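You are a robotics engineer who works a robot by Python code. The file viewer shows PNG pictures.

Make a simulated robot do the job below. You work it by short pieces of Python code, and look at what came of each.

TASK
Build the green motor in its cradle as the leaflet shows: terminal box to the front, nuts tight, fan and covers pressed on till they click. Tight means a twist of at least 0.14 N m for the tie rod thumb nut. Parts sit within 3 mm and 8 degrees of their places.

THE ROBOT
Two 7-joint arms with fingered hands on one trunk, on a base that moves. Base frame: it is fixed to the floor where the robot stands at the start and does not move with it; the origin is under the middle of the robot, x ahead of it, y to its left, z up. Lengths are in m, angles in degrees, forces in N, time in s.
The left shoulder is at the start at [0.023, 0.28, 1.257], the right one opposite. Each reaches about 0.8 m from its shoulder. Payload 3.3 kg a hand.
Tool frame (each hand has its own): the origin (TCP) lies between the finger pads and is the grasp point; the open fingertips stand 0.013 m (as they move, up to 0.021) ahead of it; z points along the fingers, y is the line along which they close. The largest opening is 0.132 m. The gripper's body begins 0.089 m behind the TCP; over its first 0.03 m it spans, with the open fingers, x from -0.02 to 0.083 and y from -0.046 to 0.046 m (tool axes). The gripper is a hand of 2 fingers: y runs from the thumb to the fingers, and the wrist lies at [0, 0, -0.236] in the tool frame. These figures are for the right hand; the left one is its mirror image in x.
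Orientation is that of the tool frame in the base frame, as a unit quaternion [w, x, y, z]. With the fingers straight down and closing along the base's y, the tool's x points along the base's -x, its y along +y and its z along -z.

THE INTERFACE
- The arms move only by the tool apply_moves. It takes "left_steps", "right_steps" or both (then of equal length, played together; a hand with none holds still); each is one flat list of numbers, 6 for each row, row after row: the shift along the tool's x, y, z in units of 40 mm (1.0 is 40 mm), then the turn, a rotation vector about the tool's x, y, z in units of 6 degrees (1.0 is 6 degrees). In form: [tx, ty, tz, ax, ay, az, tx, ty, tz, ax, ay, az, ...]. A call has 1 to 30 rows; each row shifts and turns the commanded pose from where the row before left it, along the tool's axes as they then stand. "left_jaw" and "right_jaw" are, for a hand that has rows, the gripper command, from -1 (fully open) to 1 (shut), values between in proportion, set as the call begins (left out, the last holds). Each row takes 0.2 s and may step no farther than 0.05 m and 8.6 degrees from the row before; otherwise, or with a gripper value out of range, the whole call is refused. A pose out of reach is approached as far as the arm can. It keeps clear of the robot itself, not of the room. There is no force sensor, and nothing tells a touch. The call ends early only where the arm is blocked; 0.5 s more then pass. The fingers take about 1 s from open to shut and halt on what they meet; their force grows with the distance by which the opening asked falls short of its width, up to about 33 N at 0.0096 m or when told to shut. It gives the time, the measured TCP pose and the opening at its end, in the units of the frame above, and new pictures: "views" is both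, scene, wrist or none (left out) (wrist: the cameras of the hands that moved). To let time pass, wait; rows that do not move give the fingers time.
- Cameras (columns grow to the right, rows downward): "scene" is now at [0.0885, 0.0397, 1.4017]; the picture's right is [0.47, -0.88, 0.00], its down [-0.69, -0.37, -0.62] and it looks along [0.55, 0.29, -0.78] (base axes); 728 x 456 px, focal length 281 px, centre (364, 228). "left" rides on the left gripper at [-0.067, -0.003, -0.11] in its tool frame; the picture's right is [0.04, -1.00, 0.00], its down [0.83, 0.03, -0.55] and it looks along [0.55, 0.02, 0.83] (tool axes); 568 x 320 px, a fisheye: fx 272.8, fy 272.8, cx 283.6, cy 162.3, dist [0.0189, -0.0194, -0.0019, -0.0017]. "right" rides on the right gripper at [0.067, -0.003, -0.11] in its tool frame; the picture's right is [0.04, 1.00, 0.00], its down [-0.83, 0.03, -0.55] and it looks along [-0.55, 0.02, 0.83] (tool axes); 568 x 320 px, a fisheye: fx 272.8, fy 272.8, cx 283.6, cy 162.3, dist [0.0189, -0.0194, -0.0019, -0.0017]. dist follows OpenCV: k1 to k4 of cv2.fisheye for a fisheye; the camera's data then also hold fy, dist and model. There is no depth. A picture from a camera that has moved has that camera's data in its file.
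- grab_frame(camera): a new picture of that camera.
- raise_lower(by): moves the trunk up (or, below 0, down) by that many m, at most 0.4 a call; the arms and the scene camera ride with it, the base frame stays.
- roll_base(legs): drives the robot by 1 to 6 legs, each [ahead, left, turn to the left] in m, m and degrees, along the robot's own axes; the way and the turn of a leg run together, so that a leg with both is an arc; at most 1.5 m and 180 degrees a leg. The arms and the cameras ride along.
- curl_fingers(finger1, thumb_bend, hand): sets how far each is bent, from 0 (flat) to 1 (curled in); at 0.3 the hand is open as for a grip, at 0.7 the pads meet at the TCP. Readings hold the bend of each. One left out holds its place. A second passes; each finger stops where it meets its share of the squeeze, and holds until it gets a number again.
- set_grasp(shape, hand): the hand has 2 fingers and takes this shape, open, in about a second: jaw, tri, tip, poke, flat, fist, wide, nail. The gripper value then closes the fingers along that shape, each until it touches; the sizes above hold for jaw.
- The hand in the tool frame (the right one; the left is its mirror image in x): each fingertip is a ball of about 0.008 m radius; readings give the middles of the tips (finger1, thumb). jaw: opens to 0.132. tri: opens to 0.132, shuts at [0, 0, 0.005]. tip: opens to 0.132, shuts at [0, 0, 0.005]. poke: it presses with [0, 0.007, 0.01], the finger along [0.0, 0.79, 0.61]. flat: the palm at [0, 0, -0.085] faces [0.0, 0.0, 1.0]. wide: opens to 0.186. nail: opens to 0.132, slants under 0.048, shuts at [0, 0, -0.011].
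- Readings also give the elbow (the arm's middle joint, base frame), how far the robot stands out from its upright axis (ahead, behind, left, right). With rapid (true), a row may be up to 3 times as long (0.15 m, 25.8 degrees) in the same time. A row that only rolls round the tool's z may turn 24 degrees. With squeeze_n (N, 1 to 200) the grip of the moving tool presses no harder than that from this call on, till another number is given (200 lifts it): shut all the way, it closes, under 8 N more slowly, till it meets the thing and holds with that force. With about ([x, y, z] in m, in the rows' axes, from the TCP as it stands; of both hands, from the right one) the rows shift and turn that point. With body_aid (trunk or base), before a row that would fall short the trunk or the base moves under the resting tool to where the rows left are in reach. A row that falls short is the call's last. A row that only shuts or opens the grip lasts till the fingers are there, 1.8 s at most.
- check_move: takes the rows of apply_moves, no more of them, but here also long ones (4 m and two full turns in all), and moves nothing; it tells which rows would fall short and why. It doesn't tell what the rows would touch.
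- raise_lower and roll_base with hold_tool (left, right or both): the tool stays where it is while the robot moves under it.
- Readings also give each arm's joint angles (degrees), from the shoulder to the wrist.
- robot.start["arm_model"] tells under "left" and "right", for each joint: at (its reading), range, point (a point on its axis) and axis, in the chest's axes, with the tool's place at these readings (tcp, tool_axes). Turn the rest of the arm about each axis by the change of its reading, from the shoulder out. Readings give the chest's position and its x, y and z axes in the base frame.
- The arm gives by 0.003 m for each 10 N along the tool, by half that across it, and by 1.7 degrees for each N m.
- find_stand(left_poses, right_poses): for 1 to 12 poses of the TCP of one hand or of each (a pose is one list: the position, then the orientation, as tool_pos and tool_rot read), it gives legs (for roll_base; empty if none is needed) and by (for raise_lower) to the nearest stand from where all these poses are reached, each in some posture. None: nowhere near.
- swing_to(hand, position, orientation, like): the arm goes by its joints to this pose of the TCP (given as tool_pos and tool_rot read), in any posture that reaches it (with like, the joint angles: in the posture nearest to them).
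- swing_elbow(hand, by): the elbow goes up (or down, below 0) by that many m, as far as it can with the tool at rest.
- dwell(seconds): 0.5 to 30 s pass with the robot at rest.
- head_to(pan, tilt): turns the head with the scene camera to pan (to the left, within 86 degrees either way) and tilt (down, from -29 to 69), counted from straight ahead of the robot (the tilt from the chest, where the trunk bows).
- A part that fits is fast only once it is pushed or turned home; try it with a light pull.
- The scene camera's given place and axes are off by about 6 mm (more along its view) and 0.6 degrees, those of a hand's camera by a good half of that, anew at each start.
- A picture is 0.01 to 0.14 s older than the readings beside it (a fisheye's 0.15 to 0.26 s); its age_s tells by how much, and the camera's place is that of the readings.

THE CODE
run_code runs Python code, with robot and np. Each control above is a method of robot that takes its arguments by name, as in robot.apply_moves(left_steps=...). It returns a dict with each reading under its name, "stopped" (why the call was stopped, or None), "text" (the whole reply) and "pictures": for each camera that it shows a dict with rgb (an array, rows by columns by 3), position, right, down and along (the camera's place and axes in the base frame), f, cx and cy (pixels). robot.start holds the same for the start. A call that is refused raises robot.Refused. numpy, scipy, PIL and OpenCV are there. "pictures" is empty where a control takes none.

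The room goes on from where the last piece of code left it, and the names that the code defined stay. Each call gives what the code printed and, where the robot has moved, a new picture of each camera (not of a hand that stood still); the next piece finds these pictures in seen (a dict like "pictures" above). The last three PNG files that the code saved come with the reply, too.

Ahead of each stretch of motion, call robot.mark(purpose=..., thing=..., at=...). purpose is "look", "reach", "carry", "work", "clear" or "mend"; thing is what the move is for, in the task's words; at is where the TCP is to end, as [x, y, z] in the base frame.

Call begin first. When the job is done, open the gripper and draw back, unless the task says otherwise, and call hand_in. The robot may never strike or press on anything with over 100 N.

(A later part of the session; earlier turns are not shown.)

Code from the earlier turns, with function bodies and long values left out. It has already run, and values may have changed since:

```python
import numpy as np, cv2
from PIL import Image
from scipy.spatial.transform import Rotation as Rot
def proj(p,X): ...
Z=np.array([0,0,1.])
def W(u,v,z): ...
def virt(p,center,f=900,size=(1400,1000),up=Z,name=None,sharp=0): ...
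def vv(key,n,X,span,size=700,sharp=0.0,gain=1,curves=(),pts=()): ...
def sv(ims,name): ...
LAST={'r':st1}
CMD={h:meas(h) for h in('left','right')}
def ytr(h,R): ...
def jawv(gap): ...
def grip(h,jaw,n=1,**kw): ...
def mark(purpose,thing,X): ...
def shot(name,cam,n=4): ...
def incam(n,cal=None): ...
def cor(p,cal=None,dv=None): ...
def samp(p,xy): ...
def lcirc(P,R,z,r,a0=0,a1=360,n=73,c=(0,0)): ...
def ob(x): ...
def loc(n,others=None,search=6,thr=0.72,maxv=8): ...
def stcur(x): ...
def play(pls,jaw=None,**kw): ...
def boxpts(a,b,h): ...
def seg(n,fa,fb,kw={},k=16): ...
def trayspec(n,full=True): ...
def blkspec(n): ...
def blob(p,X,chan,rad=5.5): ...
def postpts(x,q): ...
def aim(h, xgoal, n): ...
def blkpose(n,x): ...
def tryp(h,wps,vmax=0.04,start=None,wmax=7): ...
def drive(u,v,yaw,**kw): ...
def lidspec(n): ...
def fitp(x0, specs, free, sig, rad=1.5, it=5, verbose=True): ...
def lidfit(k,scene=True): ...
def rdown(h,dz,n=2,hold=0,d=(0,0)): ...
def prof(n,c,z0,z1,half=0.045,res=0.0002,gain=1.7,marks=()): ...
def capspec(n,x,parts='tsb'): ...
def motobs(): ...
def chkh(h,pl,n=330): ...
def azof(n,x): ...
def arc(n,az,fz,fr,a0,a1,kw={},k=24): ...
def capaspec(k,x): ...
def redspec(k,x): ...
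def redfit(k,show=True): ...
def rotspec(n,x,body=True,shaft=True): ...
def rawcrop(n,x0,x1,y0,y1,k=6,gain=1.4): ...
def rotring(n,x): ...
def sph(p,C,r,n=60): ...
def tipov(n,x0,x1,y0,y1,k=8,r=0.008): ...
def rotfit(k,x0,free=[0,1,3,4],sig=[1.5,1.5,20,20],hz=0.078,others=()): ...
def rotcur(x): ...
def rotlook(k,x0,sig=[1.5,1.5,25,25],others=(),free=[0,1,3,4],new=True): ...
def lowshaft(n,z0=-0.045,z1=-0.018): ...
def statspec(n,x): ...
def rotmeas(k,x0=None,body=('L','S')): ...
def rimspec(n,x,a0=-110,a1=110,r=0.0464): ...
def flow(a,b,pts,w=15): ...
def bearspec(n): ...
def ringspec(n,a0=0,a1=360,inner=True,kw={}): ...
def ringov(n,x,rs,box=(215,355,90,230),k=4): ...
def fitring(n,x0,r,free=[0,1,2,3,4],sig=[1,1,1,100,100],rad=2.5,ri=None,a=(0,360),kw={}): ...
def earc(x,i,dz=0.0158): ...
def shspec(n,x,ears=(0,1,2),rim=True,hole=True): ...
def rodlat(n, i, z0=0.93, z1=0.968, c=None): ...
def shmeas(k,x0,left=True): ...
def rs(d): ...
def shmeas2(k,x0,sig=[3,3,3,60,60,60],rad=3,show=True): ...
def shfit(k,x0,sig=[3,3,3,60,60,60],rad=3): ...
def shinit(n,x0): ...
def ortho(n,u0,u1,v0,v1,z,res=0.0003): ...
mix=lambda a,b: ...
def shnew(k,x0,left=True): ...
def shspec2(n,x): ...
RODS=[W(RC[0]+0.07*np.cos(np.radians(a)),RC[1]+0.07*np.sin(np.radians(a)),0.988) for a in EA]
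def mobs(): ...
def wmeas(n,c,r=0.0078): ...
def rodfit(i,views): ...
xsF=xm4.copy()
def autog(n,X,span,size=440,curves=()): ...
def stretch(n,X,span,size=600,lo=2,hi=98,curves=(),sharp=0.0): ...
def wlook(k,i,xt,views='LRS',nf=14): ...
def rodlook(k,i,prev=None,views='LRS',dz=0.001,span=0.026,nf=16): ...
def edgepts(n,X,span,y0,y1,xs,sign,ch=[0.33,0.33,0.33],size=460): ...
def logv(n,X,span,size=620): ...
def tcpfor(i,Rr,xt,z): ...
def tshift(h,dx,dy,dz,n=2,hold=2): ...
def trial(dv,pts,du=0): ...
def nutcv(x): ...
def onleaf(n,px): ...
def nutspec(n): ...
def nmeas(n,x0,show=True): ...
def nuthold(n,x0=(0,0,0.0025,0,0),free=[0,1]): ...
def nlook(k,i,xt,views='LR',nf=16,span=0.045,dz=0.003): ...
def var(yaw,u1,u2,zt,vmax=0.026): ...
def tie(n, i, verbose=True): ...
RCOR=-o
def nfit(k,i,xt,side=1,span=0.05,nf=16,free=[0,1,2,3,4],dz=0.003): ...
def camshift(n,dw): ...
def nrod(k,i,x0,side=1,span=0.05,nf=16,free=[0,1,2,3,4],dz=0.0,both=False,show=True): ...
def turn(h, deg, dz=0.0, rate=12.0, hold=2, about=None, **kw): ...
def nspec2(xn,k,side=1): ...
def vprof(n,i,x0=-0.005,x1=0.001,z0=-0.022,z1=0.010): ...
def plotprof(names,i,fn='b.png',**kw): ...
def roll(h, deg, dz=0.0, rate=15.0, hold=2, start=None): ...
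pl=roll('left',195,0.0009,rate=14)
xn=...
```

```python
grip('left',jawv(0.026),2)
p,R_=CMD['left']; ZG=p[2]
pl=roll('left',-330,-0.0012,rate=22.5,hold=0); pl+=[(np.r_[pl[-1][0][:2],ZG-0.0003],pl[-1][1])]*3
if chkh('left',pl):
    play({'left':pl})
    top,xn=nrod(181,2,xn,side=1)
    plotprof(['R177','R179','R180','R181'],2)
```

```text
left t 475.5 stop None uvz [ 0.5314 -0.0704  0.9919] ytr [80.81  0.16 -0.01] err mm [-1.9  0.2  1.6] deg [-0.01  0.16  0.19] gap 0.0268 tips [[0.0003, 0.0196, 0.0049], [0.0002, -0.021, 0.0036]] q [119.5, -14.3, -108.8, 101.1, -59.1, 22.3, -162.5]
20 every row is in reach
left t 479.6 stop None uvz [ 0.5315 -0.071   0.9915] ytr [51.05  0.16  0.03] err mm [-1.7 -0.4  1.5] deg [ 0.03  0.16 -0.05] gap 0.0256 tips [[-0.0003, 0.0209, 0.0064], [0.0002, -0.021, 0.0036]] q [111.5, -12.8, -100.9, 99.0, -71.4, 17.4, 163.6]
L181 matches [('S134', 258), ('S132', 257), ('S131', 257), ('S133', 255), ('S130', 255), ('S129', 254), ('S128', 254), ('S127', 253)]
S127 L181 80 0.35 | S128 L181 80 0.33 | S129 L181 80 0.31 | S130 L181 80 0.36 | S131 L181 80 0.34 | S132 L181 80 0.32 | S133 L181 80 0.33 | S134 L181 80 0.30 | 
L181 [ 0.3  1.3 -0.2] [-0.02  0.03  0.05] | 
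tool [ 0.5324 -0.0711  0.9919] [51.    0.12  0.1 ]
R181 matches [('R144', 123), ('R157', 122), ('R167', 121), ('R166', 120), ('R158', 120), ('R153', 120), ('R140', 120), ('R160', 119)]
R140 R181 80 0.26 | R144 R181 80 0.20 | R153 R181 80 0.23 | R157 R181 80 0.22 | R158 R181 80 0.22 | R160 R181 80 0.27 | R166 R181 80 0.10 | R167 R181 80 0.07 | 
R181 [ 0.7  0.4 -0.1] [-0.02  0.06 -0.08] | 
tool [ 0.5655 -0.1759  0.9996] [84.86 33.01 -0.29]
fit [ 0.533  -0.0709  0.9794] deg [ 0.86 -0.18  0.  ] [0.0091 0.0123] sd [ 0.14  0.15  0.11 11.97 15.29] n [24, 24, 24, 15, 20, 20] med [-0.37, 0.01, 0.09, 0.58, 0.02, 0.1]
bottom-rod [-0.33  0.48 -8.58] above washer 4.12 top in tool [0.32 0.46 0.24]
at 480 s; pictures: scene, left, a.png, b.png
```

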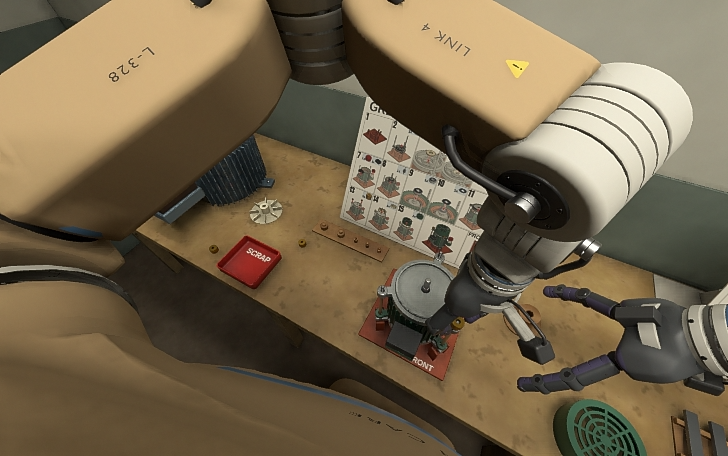

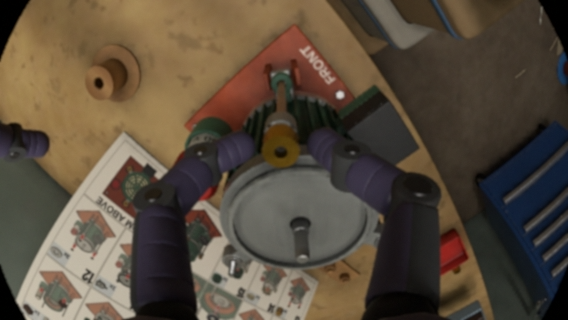

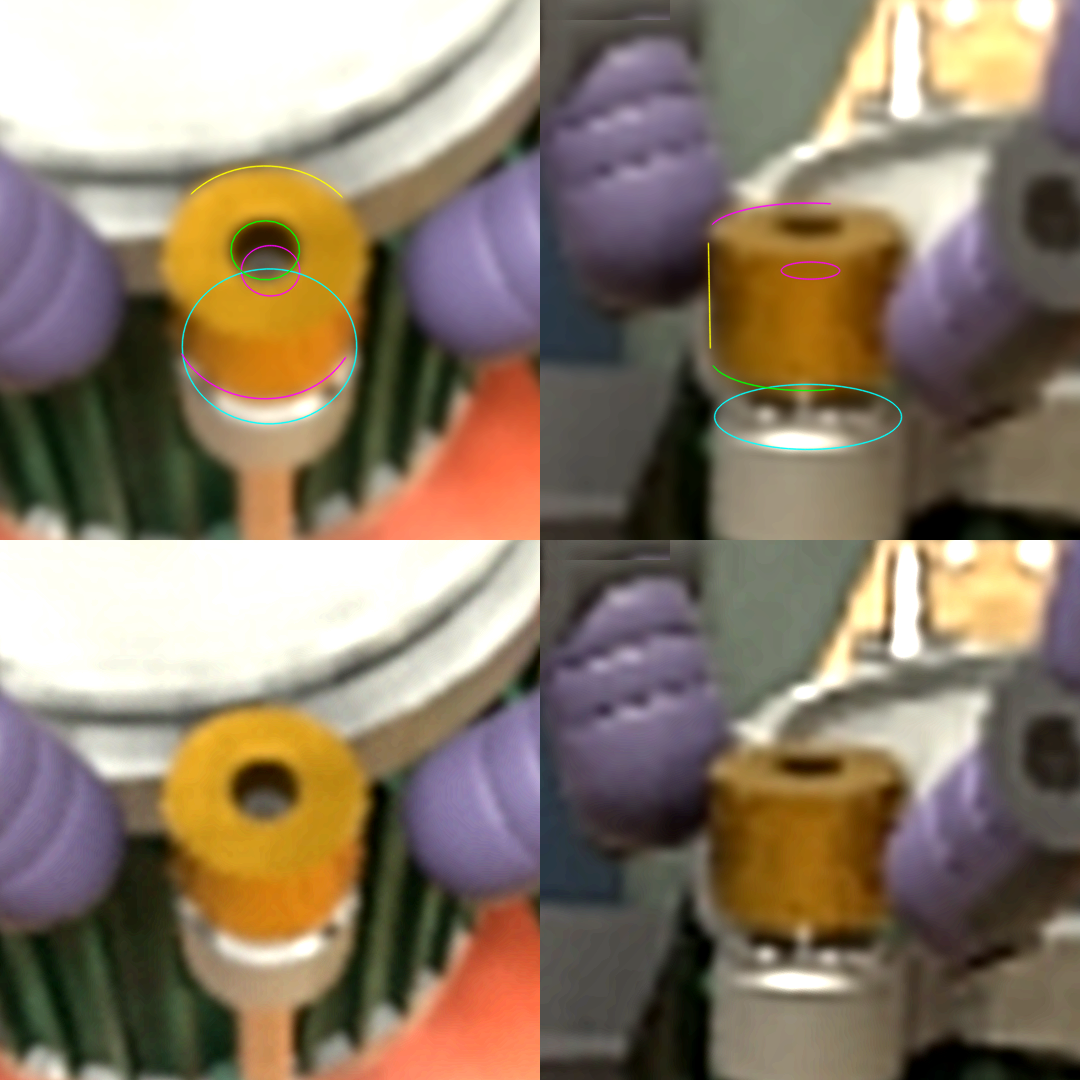

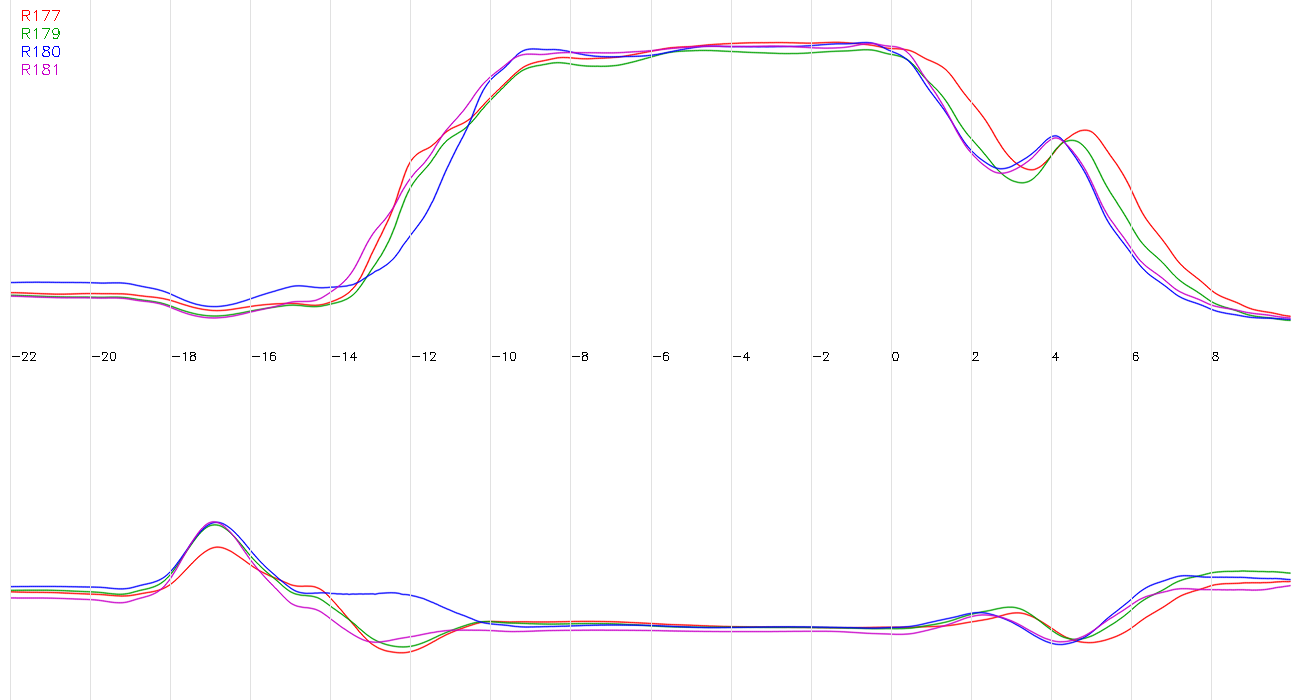

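```python
def holez(n,i,g,hw=0.0016):
    zs,I=vprof(n,i,-0.0018,0.0018,g-0.004,g+0.004); y=I.mean(1); m=np.abs(zs-g)<hw; k=np.where(m)[0][np.argmin(y[m])]
    w=slice(max(0,k-22),k+23); lo=y[k]; hi=min(y[w][0],y[w][-1]); ww=np.clip(hi-y[w],0,None); return float((zs[w]*ww).sum()/max(ww.sum(),1e-9))
print([round(holez(n,2,0.0044)*1e3,2) for n in('R177','R178','R179','R180','R181')])
KV=[182]
def rshot(nf=10):
    n='R%d'%KV[0]; shot(n,'right',nf)
    import io,contextlib
    with contextlib.redirect_stdout(io.StringIO()): loc(n,others=['R157','R144','R166','R169'])
    camshift(n,RCOR); return n
def lshot(nf=8):
    n='L%d'%KV[0]; shot(n,'left',nf); return n
def stroke(h,deg,feed,sq,rate=18):
    grip(h,1.0,2,squeeze_n=sq); a=lshot(6); KV[0]+=1
    play({h:roll(h,deg,feed,rate=rate,hold=1)}); b=lshot(6); r=rshot(); KV[0]+=1; return a,b,r
def rewind(h,deg,lift=0.0012,drop=0.0,gap=0.026):
    grip(h,jawv(gap),1,squeeze_n=10); z0=CMD[h][0][2]
    pl=roll(h,-deg,-lift,rate=22.8,hold=0); pl+=[(np.r_[pl[-1][0][:2],z0-drop],pl[-1][1])]; play({h:pl})
def knurl(names,fn='a.png',size=300):
    ims=[]
    for n in names:
        c_=incam(n); q=virt(c_,np.array([0,0.0004,0.004]),f=size*0.135/0.034,size=(size,size),up=np.array([0,0,-1.]),sharp=1.0); im=q['rgb'].astype(np.float32); im=np.clip(im/np.percentile(im[size//4:-size//4,size//4:-size//4],99),0,1)**0.7*255; im=im.astype(np.uint8).copy(); cv2.putText(im,n,(4,14),0,0.5,(255,255,255),1); ims.append(im)
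    return np.hstack(ims)
HZ=0.0041; LOG=[]
for s in range(2):
    a,b,r=stroke('left',330,0.0008,8); HZ=holez(r,2,HZ-0.0008); print('stroke',s,'hole z %.2f'%(HZ*1e3)); LOG.append((a,b,r))
    if s==0: rewind('left',330)
sv([np.vstack([knurl([n for l in LOG for n in l[:2]],size=400),np.hstack([stretch(n,RODS[2]-Z*0.004,0.04,400,1,99.5,sharp=0.8) for n in('R180','R181',LOG[0][2],LOG[1][2])])])],'a.png')
```

```text
[4.99, 5.0, 4.61, 4.17, 4.19]
left t 480.8 stop None uvz [ 0.5306 -0.0716  0.991 ] ytr [50.79  0.1  -0.06] err mm [-2.7 -0.9  1. ] deg [-0.06  0.1   0.21] gap 0.0127 tips [[0.0004, 0.0137, 0.0053], [0.0001, -0.0152, 0.0053]] q [111.5, -12.8, -101.0, 99.0, -71.3, 17.3, 163.5]
left t 485.2 stop None uvz [ 0.5326 -0.0713  0.9904] ytr [80.81 -0.09 -0.24] err mm [-0.6 -0.6  1.2] deg [-0.24 -0.09  0.19] gap 0.012 tips [[-0.0003, 0.0134, 0.0061], [0.0002, -0.0143, 0.0037]] q [120.1, -14.3, -109.4, 101.7, -58.0, 22.0, -161.8]
stroke 0 hole z 3.34
left t 486.2 stop None uvz [ 0.5314 -0.0708  0.9897] ytr [80.81 -0.08 -0.08] err mm [-1.9 -0.2  0.5] deg [-0.08 -0.08  0.19] gap 0.0277 tips [[0.0003, 0.0208, 0.0045], [-0.0002, -0.0207, 0.0035]] q [120.0, -14.3, -109.4, 101.7, -57.9, 22.0, -161.7]
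left t 489.8 stop None uvz [ 0.5325 -0.0712  0.9905] ytr [50.95  0.32  0.07] err mm [-0.7 -0.6  1.3] deg [0.07 0.32 0.05] gap 0.0265 tips [[0.0003, 0.0208, 0.0045], [-0.0002, -0.0207, 0.0035]] q [112.5, -13.1, -101.6, 99.1, -70.4, 18.0, 164.0]
left t 491.2 stop None uvz [ 0.5322 -0.0715  0.9896] ytr [50.79  0.19 -0.12] err mm [-1.  -0.8  0.4] deg [-0.12  0.19  0.21] gap 0.0158 tips [[-0.0004, 0.0134, 0.0043], [0.0, -0.0145, 0.0038]] q [112.4, -13.0, -101.6, 99.2, -70.4, 17.8, 163.8]
left t 495.9 stop None uvz [ 0.5324 -0.0718  0.99  ] ytr [80.81  0.    0.  ] err mm [-0.9 -1.2  1.6] deg [0.   0.   0.19] gap 0.0152 tips [[0.0004, 0.0142, 0.0056], [0.0, -0.0145, 0.0038]] q [118.7, -14.3, -108.5, 100.7, -59.9, 21.8, -162.8]
stroke 1 hole z 2.34
at 496 s; pictures: scene, left, a.png
```

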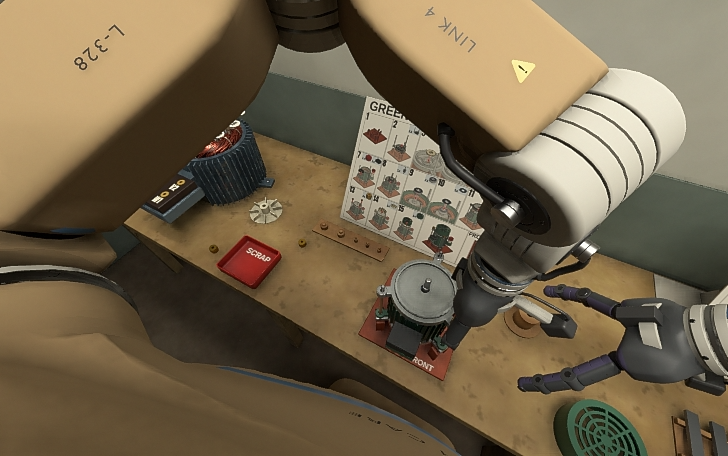

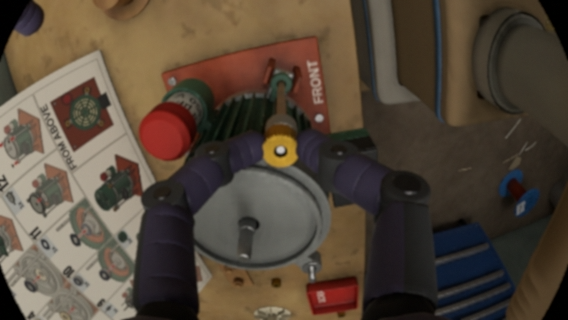

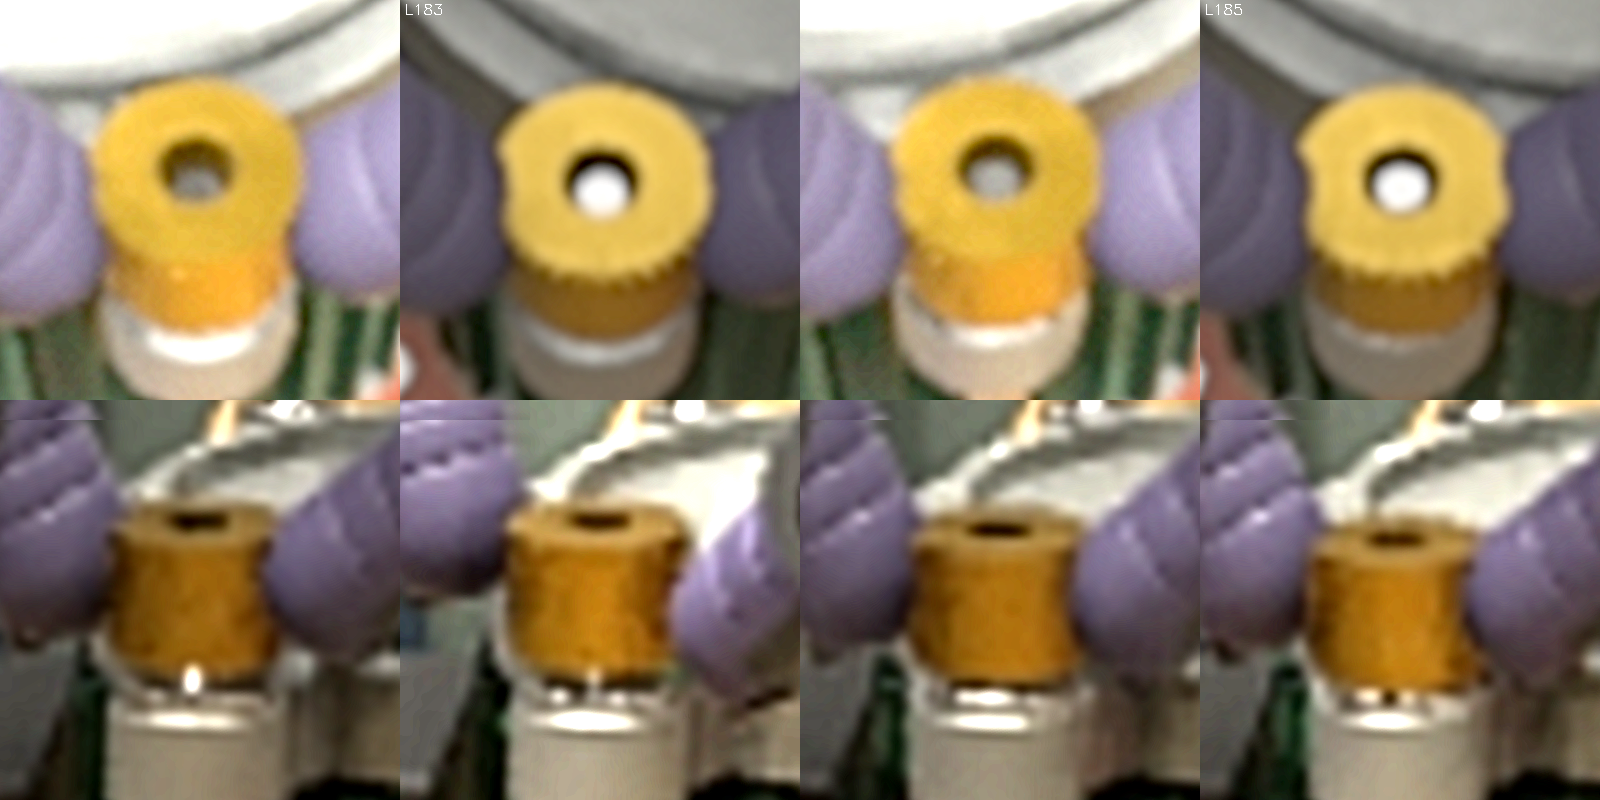

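```python
LOG=[]
for s,fd in enumerate((0.0003,0.0)):
    rewind('left',330,lift=0.0015)
    a,b,r=stroke('left',330,fd,8); h0=HZ; HZ=holez(r,2,HZ-0.0009,0.0013); print('stroke',s,'hole z %.2f'%(HZ*1e3)); LOG.append((a,b,r))
    if h0-HZ<0.0005 or LAST['r']['left_finger_gap']<0.009: break
sv([np.vstack([knurl(([n for l in LOG for n in l[:2]]*2)[:4],size=400),np.hstack([stretch(n,RODS[2]-Z*0.004,0.04,400,1,99.5,sharp=0.8) for n in('R183','R185',LOG[0][2],LOG[-1][2])])])],'a.png')
plotprof(['R183','R185']+[l[2] for l in LOG],2)
```

```text
left t 497.0 stop None uvz [ 0.5322 -0.0723  0.9898] ytr [80.97  0.08  0.08] err mm [-1.  -1.7  1.4] deg [0.08 0.08 0.03] gap 0.0253 tips [[0.0006, 0.0196, 0.0046], [0.0001, -0.0211, 0.0038]] q [118.7, -14.4, -108.5, 100.7, -59.8, 21.8, -162.8]
left t 500.8 stop None uvz [ 0.5316 -0.0706  0.9895] ytr [50.89  0.16  0.03] err mm [-1.6  0.   1.1] deg [0.03 0.16 0.11] gap 0.0258 tips [[0.0004, 0.0205, 0.0052], [-0.0003, -0.0223, 0.005]] q [111.3, -12.6, -100.7, 99.2, -71.8, 17.0, 163.6]
left t 502.0 stop None uvz [ 0.5317 -0.0704  0.9892] ytr [50.79  0.35 -0.09] err mm [-1.5  0.2  0.8] deg [-0.09  0.35  0.21] gap 0.014 tips [[-0.0009, 0.0148, 0.0044], [-0.0004, -0.0142, 0.0054]] q [111.2, -12.6, -100.7, 99.2, -71.8, 16.9, 163.4]
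left t 506.6 stop None uvz [ 0.5324 -0.0727  0.9904] ytr [80.32 -0.25 -0.23] err mm [-0.8 -2.   2.3] deg [-0.23 -0.25  0.68] gap 0.0134 tips [[-0.0002, 0.0127, 0.0041], [-0.0002, -0.0131, 0.0038]] q [119.1, -14.2, -108.7, 101.4, -59.1, 21.5, -162.7]
stroke 0 hole z 1.85
at 507 s; pictures: scene, a.png, b.png
```

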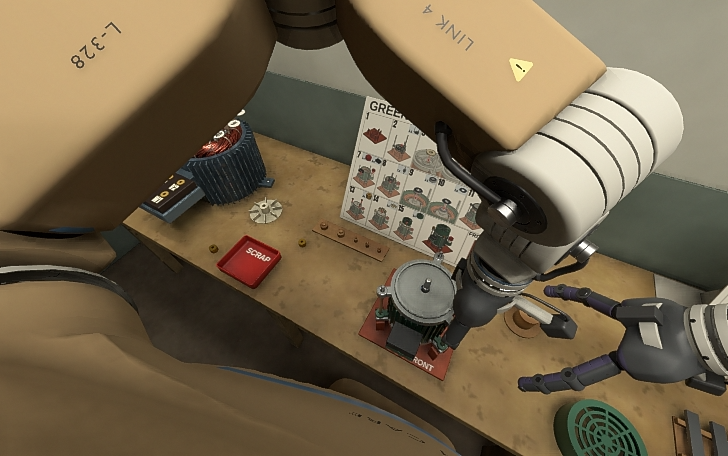

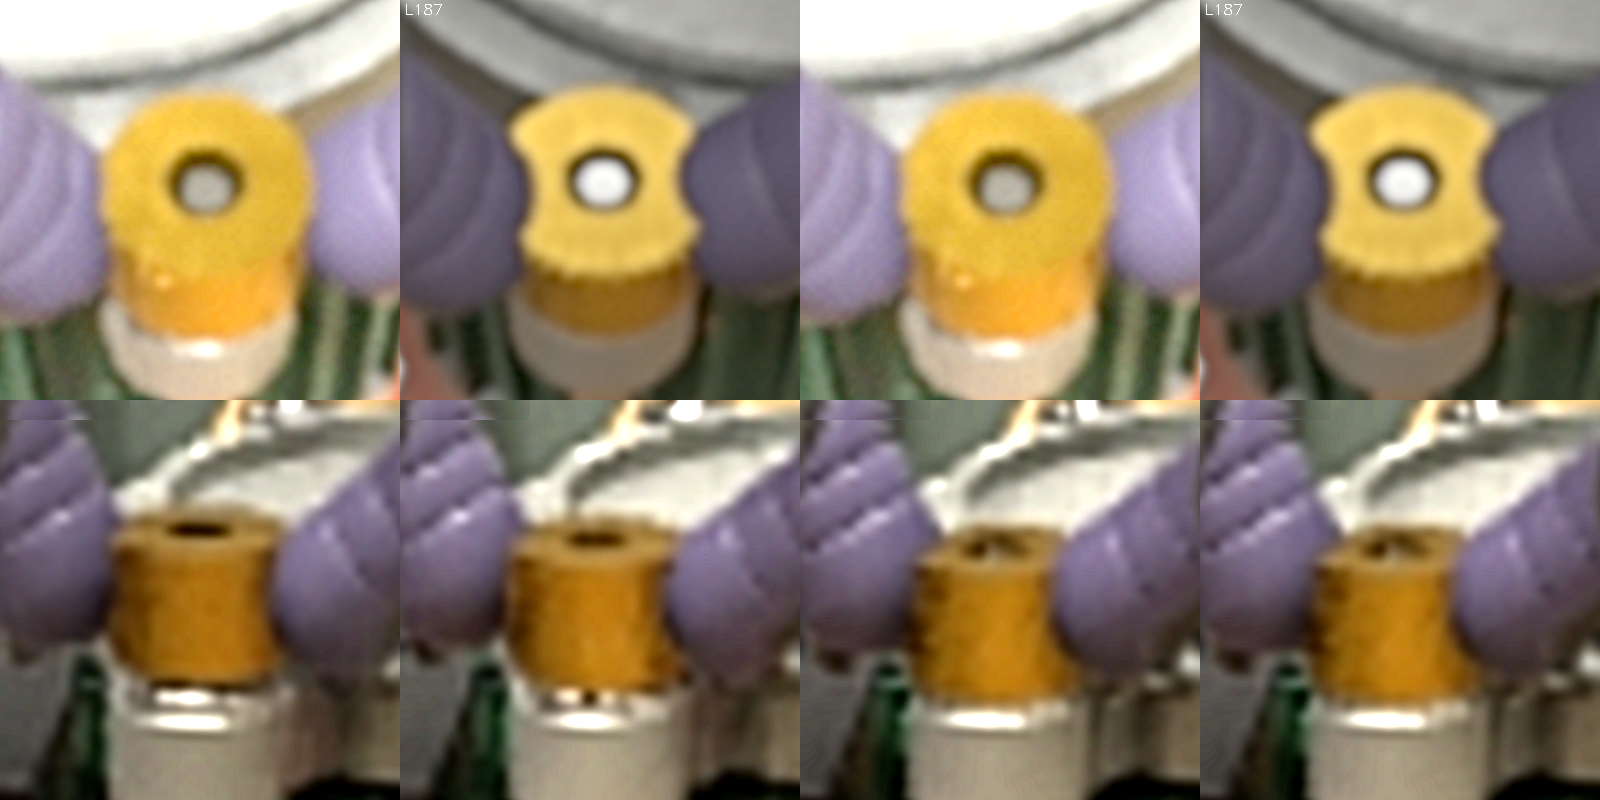

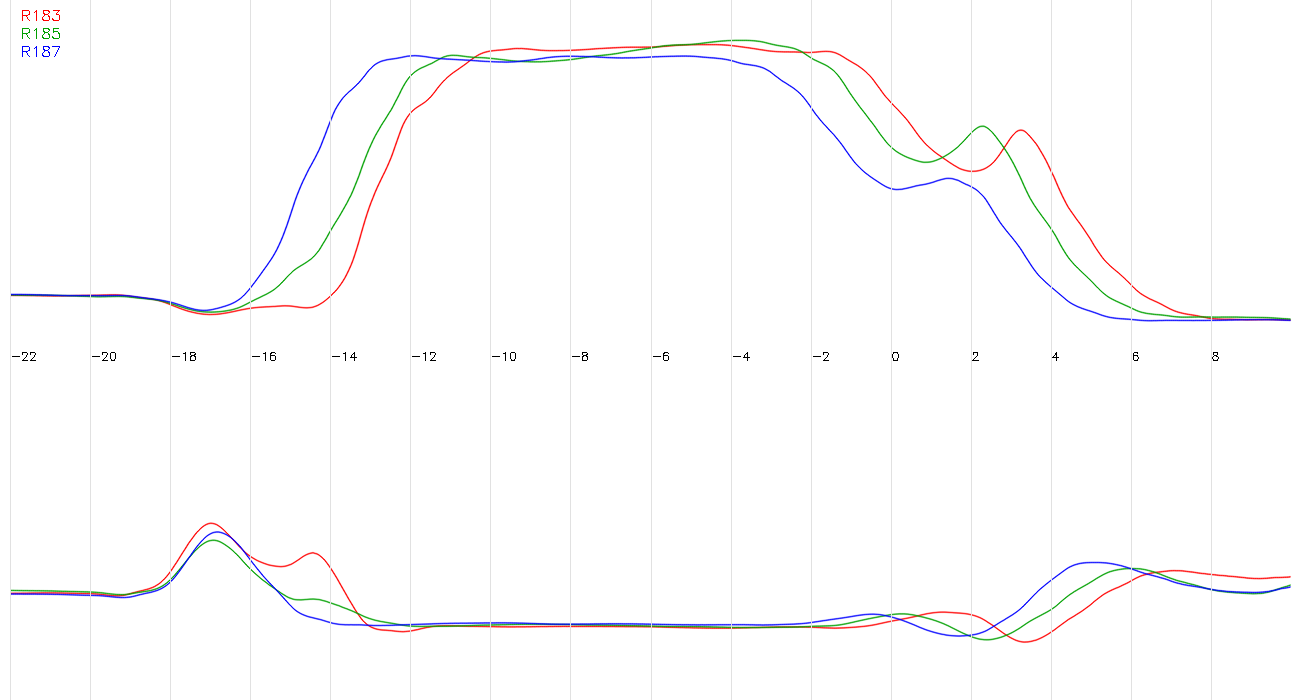

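```python
def topz(n,i,ref,rng=(-0.003,0.002),**kw):
    # vertical shift of the nut's top edge (chroma) against the view ref
    zs,I=vprof(n,i,-0.006,0.006,-0.008,0.012); _,J=vprof(ref,i,-0.006,0.006,-0.008,0.012)
    f=lambda I:(I[:,0]-I[:,2])/(I.sum(1)+10)
    def edge(y):
        top=np.median(y[:40]); lo=y[-40:].mean(); t=lo+0.25*(top-lo); k=np.where(y>t)[0].max(); return zs[k]
    return (edge(f(I))-edge(f(J)))*1e3
print([round(topz(n,2,'R177'),2) for n in('R179','R180','R181','R183','R185','R187')])
rewind('left',330,lift=0.0015)
a,b,r=stroke('left',330,0.0002,8); print('feed from start',topz(r,2,'R177'))
sv([np.vstack([knurl(['L186','L187',a,b],size=400),np.hstack([stretch(n,RODS[2]-Z*0.004,0.04,400,1,99.5,sharp=0.8) for n in('R183','R185','R187',r)])])],'a.png')
plotprof(['R183','R185','R187',r],2)
```

```text
[np.float64(-0.45), np.float64(-0.9), np.float64(-0.85), np.float64(-1.7), np.float64(-2.55), np.float64(-3.5)]
left t 507.9 stop None uvz [ 0.533  -0.0726  0.9899] ytr [80.48 -0.25 -0.23] err mm [-0.2 -2.   1.8] deg [-0.23 -0.25  0.52] gap 0.0272 tips [[-0.0003, 0.0199, 0.0054], [0.0002, -0.0203, 0.0035]] q [119.2, -14.1, -108.6, 101.3, -59.1, 21.6, -162.6]
left t 511.7 stop None uvz [ 0.5317 -0.0715  0.9904] ytr [50.7   0.35 -0.09] err mm [-1.5 -0.9  2.3] deg [-0.09  0.35  0.3 ] gap 0.0254 tips [[0.0001, 0.0206, 0.006], [-0.0001, -0.0221, 0.004]] q [111.4, -12.9, -100.9, 98.9, -71.6, 17.1, 163.3]
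left t 513.1 stop None uvz [ 0.5321 -0.0717  0.9902] ytr [50.54  0.35 -0.09] err mm [-1.2 -1.1  2.1] deg [-0.09  0.35  0.46] gap 0.0155 tips [[0.0003, 0.0138, 0.0057], [0.0006, -0.0163, 0.0036]] q [111.4, -12.9, -101.0, 99.0, -71.5, 17.0, 163.2]
left t 517.5 stop None uvz [ 0.535  -0.0723  0.995 ] ytr [80.32 -0.28 -0.88] err mm [ 1.8 -1.7  7.1] deg [-0.88 -0.28  0.68] gap 0.013 tips [[-0.0004, 0.0082, 0.002], [-0.0002, -0.0089, 0.0015]] q [120.0, -13.9, -108.4, 101.4, -59.0, 21.9, -162.8]
feed from start -6.149999999999963
at 518 s; pictures: scene, left, a.png, b.png
```

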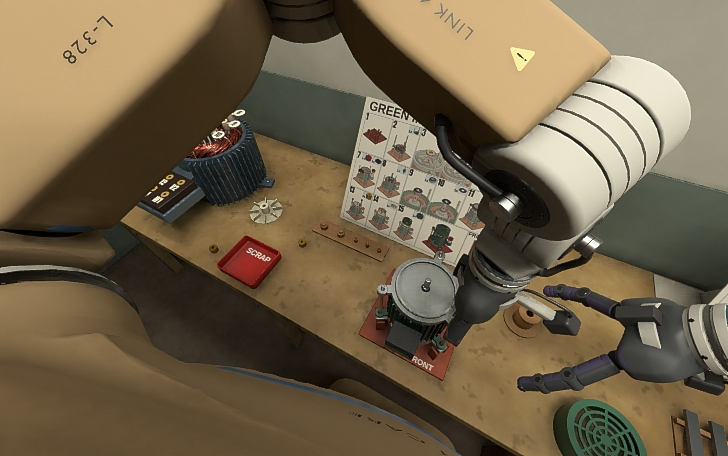

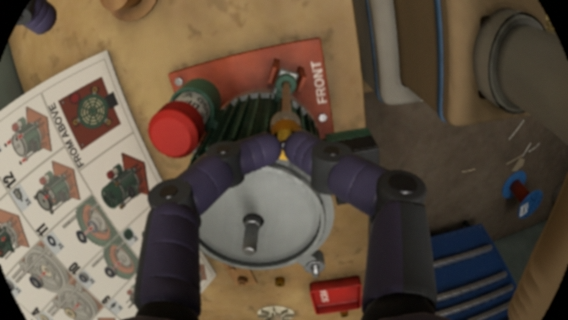

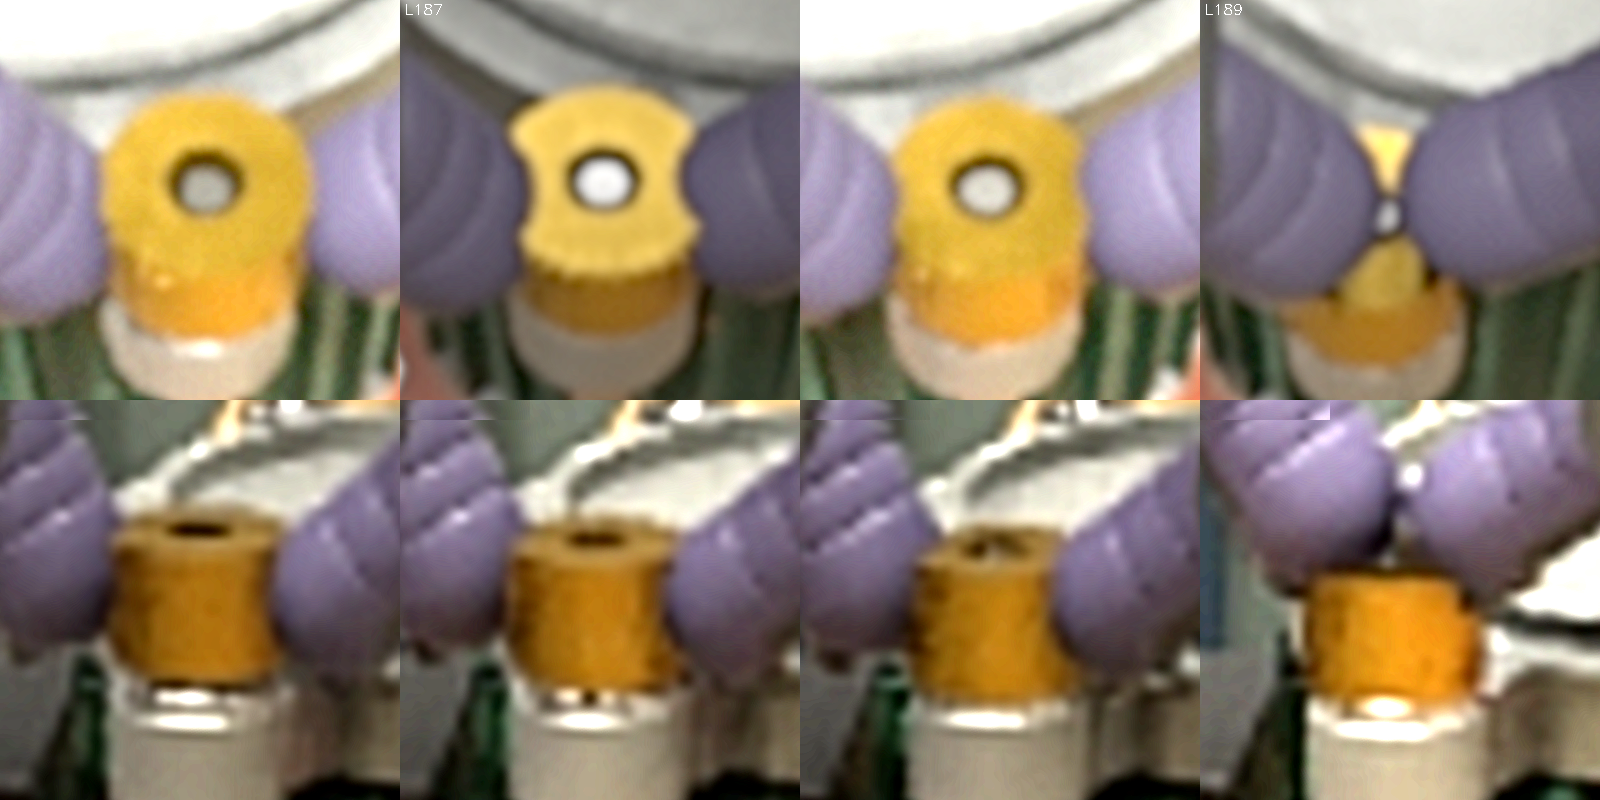

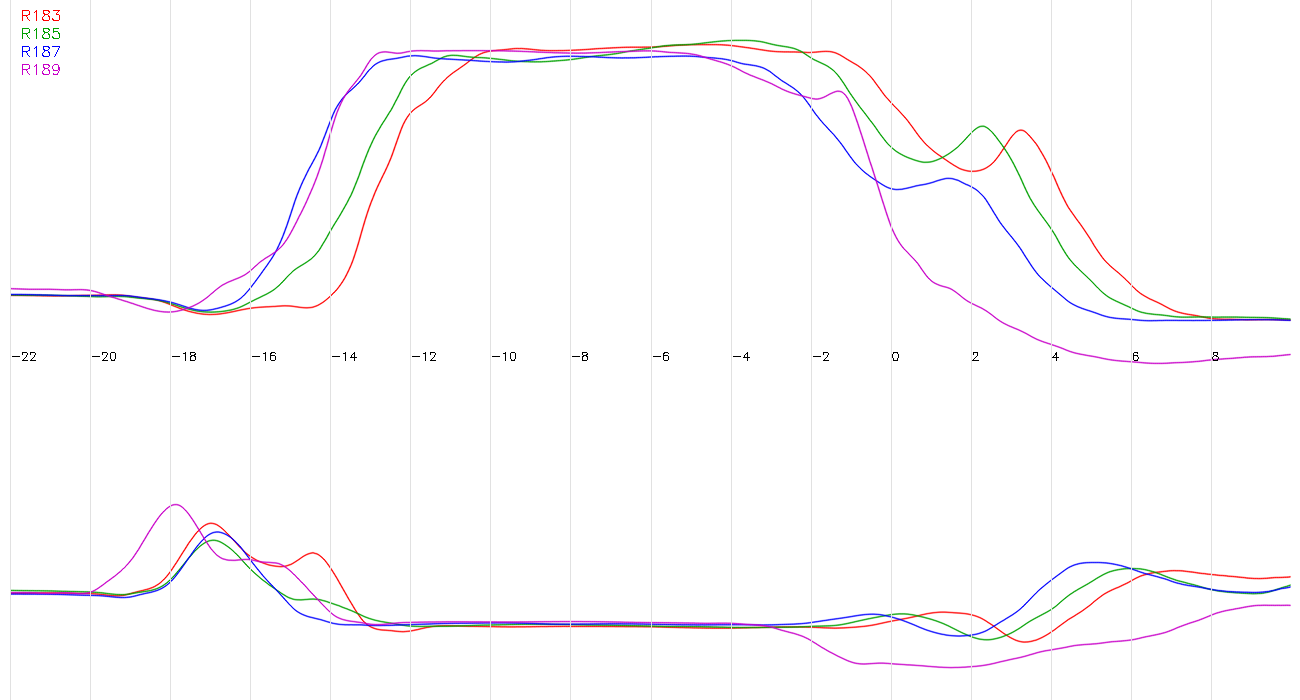

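```python
p,R_=CMD['left']
mark('mend','first thumb nut',p+Z*0.011)
play({'left':[(p+Z*dz,R_) for dz in (0.003,0.006,0.009,0.011)]})
grip('left',jawv(0.027),2,squeeze_n=10)
KV[0]=190
top,xn=nrod(190,2,np.r_[xn[:2],0.9757,0,0,0,0.0091,0.0123],side=2); KV[0]=191
tie('R190',2); print('feed from start',topz('R190',2,'R177'))
plotprof(['R185','R187','R189','R190'],2)
Xc=W(0.5685,-0.0109,0.965)
Image.fromarray(np.vstack([np.hstack([vv('a',n,Xc,0.2,size=600,gain=1.5,sharp=0.8) for n in('R187','R189','R190')])])).save('c.png')
```

```text
left t 518.7 stop None uvz [ 0.5338 -0.0723  0.9991] ytr [80.16 -0.1  -0.56] err mm [ 0.6 -1.7  0.2] deg [-0.56 -0.11  0.84] gap 0.0103 tips [[0.0004, 0.0083, 0.003], [-0.0002, -0.0089, 0.0015]] q [120.6, -13.7, -108.0, 101.6, -59.2, 22.6, -162.8]
left t 519.8 stop None uvz [ 0.533  -0.0708  0.9995] ytr [80.48 -0.1  -0.4 ] err mm [-0.2 -0.1  0.6] deg [-0.4  -0.1   0.52] gap 0.0269 tips [[0.0003, 0.0205, 0.005], [0.0, -0.0227, 0.0055]] q [120.6, -13.7, -108.0, 101.6, -59.3, 22.8, -162.6]
L190 matches [('L180', 118), ('S161', 113), ('S61', 105), ('S50', 102), ('S51', 100), ('S77', 99), ('S144', 94), ('S57', 92)]
S50 L190 80 0.97 | S51 L190 80 0.84 | S57 L190 80 0.71 | S61 L190 80 0.75 | S77 L190 80 0.65 | S144 L190 80 0.59 | S161 L190 80 0.69 | L180 L190 80 0.23 | 
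L190 [ 0.6  0.2 -0.2] [-0.09  0.07  0.09] | 
tool [ 0.533  -0.0711  1.0001] [80.44  0.06 -0.31]
R190 matches [('R169', 120), ('R166', 120), ('R144', 120), ('R167', 119), ('R157', 119), ('R153', 119), ('R158', 118), ('R149', 118)]
R144 R190 80 0.21 | R149 R190 80 0.24 | R153 R190 80 0.24 | R157 R190 80 0.23 | R158 R190 80 0.22 | R166 R190 80 0.07 | R167 R190 80 0.07 | R169 R190 80 0.09 | 
R190 [ 0.8  0.4 -0.2] [-0.03  0.06 -0.11] | 
tool [ 0.5654 -0.1759  0.9997] [84.88 33.02 -0.26]
fit [ 0.5322 -0.0713  0.9761] deg [1.6  1.59 0.  ] [0.0091 0.0123] sd [ 0.15  0.14  0.11 11.63 14.16] n [24, 10, 24, 24, 20] med [-0.39, 0.06, -0.15, -0.31, -0.01]
bottom-rod [ -1.15   0.09 -11.9 ] above washer 0.80 top in tool [-0.68 -0.42 11.72]
R190 tie mm [-0.39 -0.78]
feed from start -4.349999999999974
at 520 s; pictures: scene, left, a.png, b.png, c.png
```

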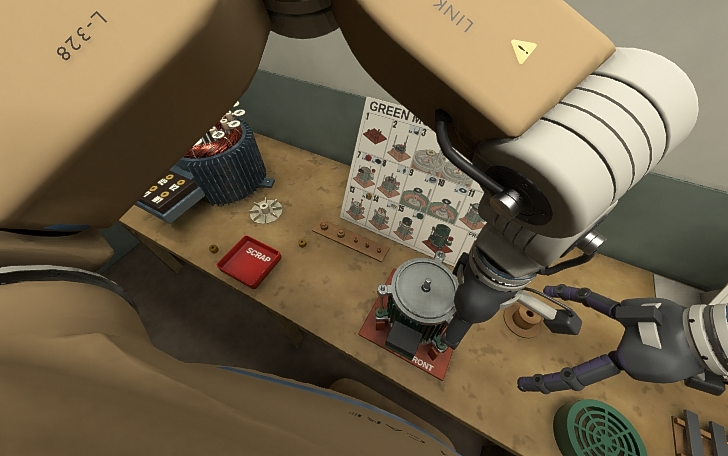

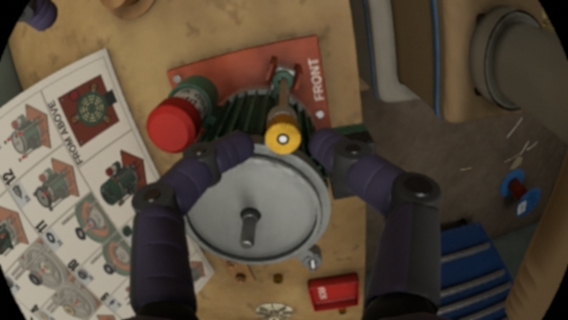

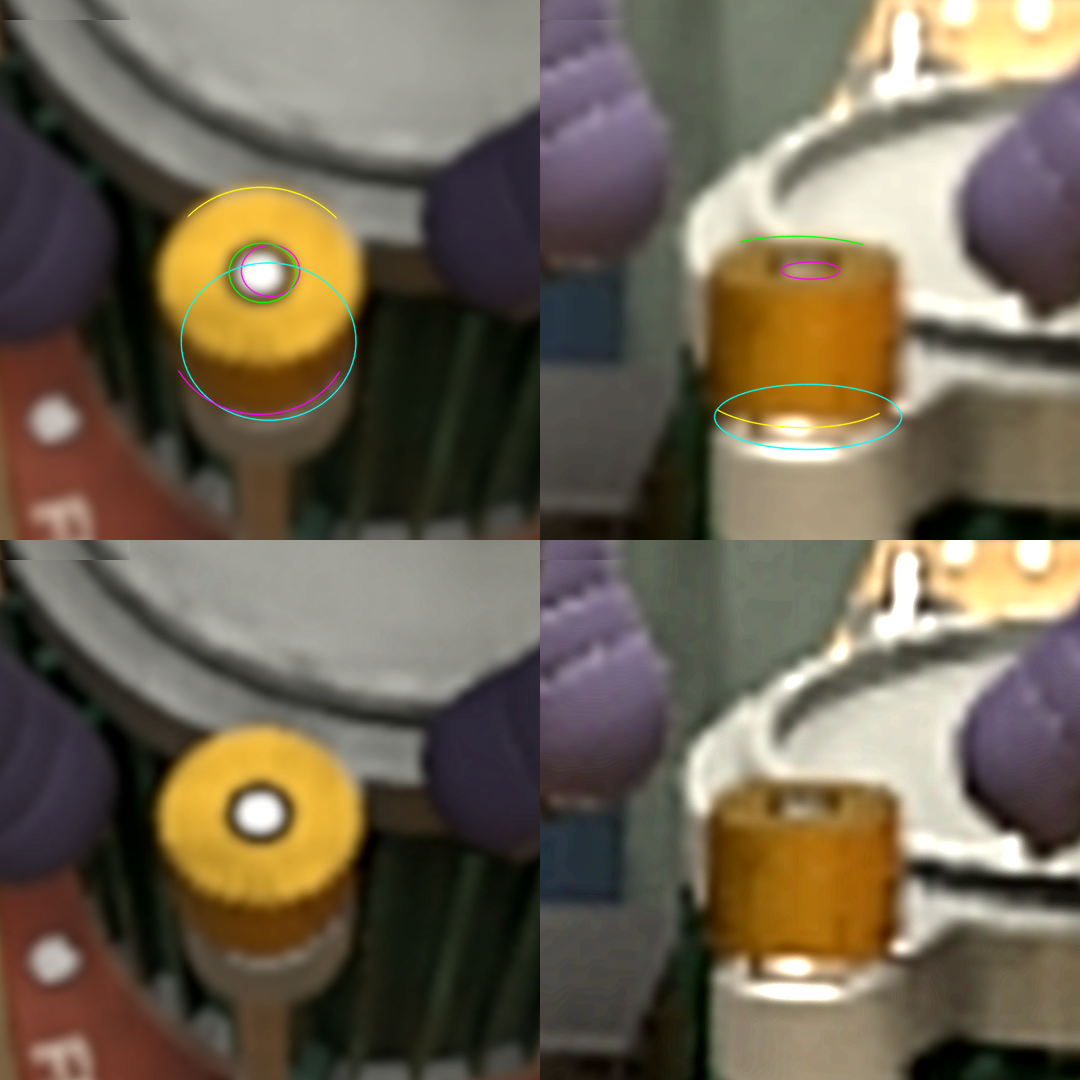

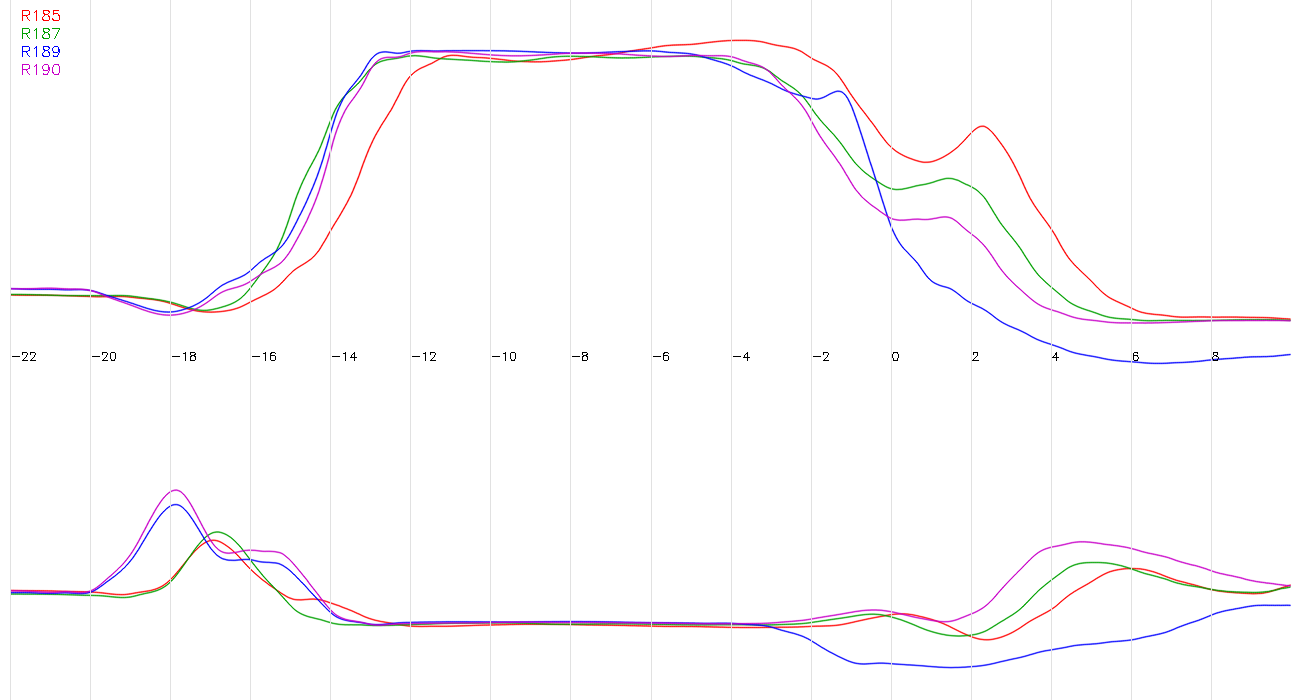

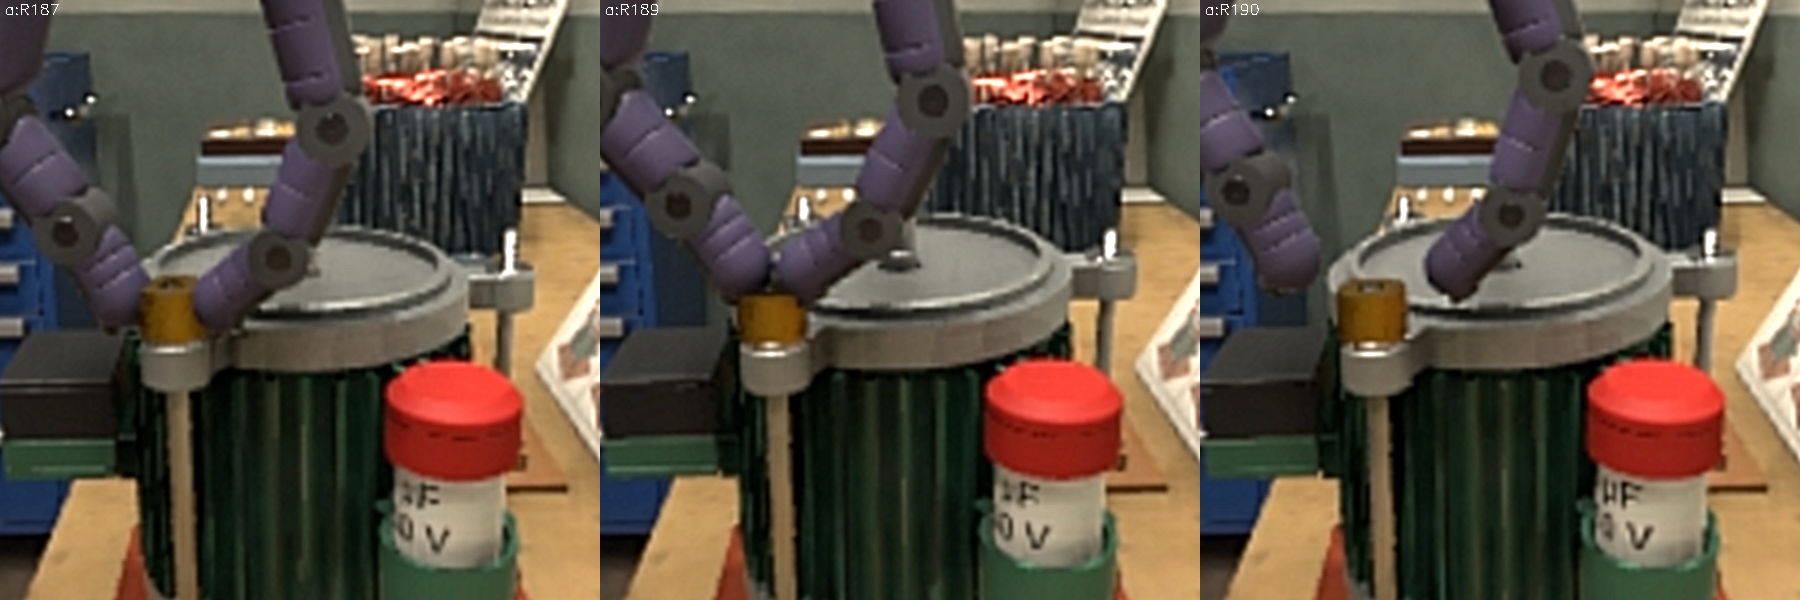

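```python
shot('S191','scene',12); loc('S191'); shot('R191','right',40); loc('R191',others=['R157','R144','R166','R169']); camshift('R191',RCOR); shot('L191','left',30); loc('L191'); KV[0]=192
r1=np.hstack([stretch(n,RODS[2]-Z*0.008,0.03,440,1,99.0,sharp=1.2) for n in('R169','R185','R187','R191')])
r2=np.hstack([stretch(n,RODS[i]-Z*0.010,0.04,440,1,99.0,sharp=1.2) for i in(0,1) for n in('R187','R191')])
sv([np.vstack([r1,r2])],'a.png')
cv=[lcirc(*ob(xsF),0.0158,0.0559),lcirc(*ob(xsF),0.0198,0.049)]+[lcirc(*earc(xsF,i),0,0.0088) for i in range(3)]
sv([vv('a',n,W(0.5685,-0.0109,0.97),0.19,size=600,gain=1.3,sharp=0.8,curves=cv) for n in('L180','L191','S191')],'b.png')
```

```text
S191 matches [('S169', 869), ('S161', 857), ('S77', 717), ('S141', 690), ('S144', 688), ('S139', 688), ('S140', 687), ('S122', 681)]
S77 S191 80 0.25 | S122 S191 80 0.34 | S139 S191 80 0.30 | S140 S191 80 0.24 | S141 S191 80 0.23 | S144 S191 80 0.31 | S161 S191 80 0.20 | S169 S191 80 0.13 | 
S191 [-0.2  0.2 -0. ] [-0.   -0.01  0.01] | 
R191 matches [('R144', 121), ('R169', 120), ('R166', 120), ('R157', 120)]
R157 R191 80 0.20 | R144 R191 80 0.22 | R166 R191 80 0.08 | R169 R191 80 0.08 | 
R191 [ 0.7  0.4 -0.3] [-0.03  0.07 -0.1 ] | 
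tool [ 0.5655 -0.1759  0.9998] [84.88 33.02 -0.27]
L191 matches [('L190', 146), ('S161', 116), ('L180', 114), ('S50', 109), ('S77', 106), ('S61', 106), ('S51', 102), ('S57', 96)]
S50 L191 80 1.00 | S51 L191 80 0.94 | S57 L191 80 0.72 | S61 L191 80 0.73 | S77 L191 80 0.67 | S161 L191 80 0.65 | L180 L191 80 0.23 | L190 L191 80 0.07 | 
L191 [ 0.6  0.1 -0.2] [-0.1   0.06  0.09] | 
tool [ 0.5329 -0.0711  1.0001] [80.44  0.07 -0.31]
at 520 s; pictures: a.png, b.png
```

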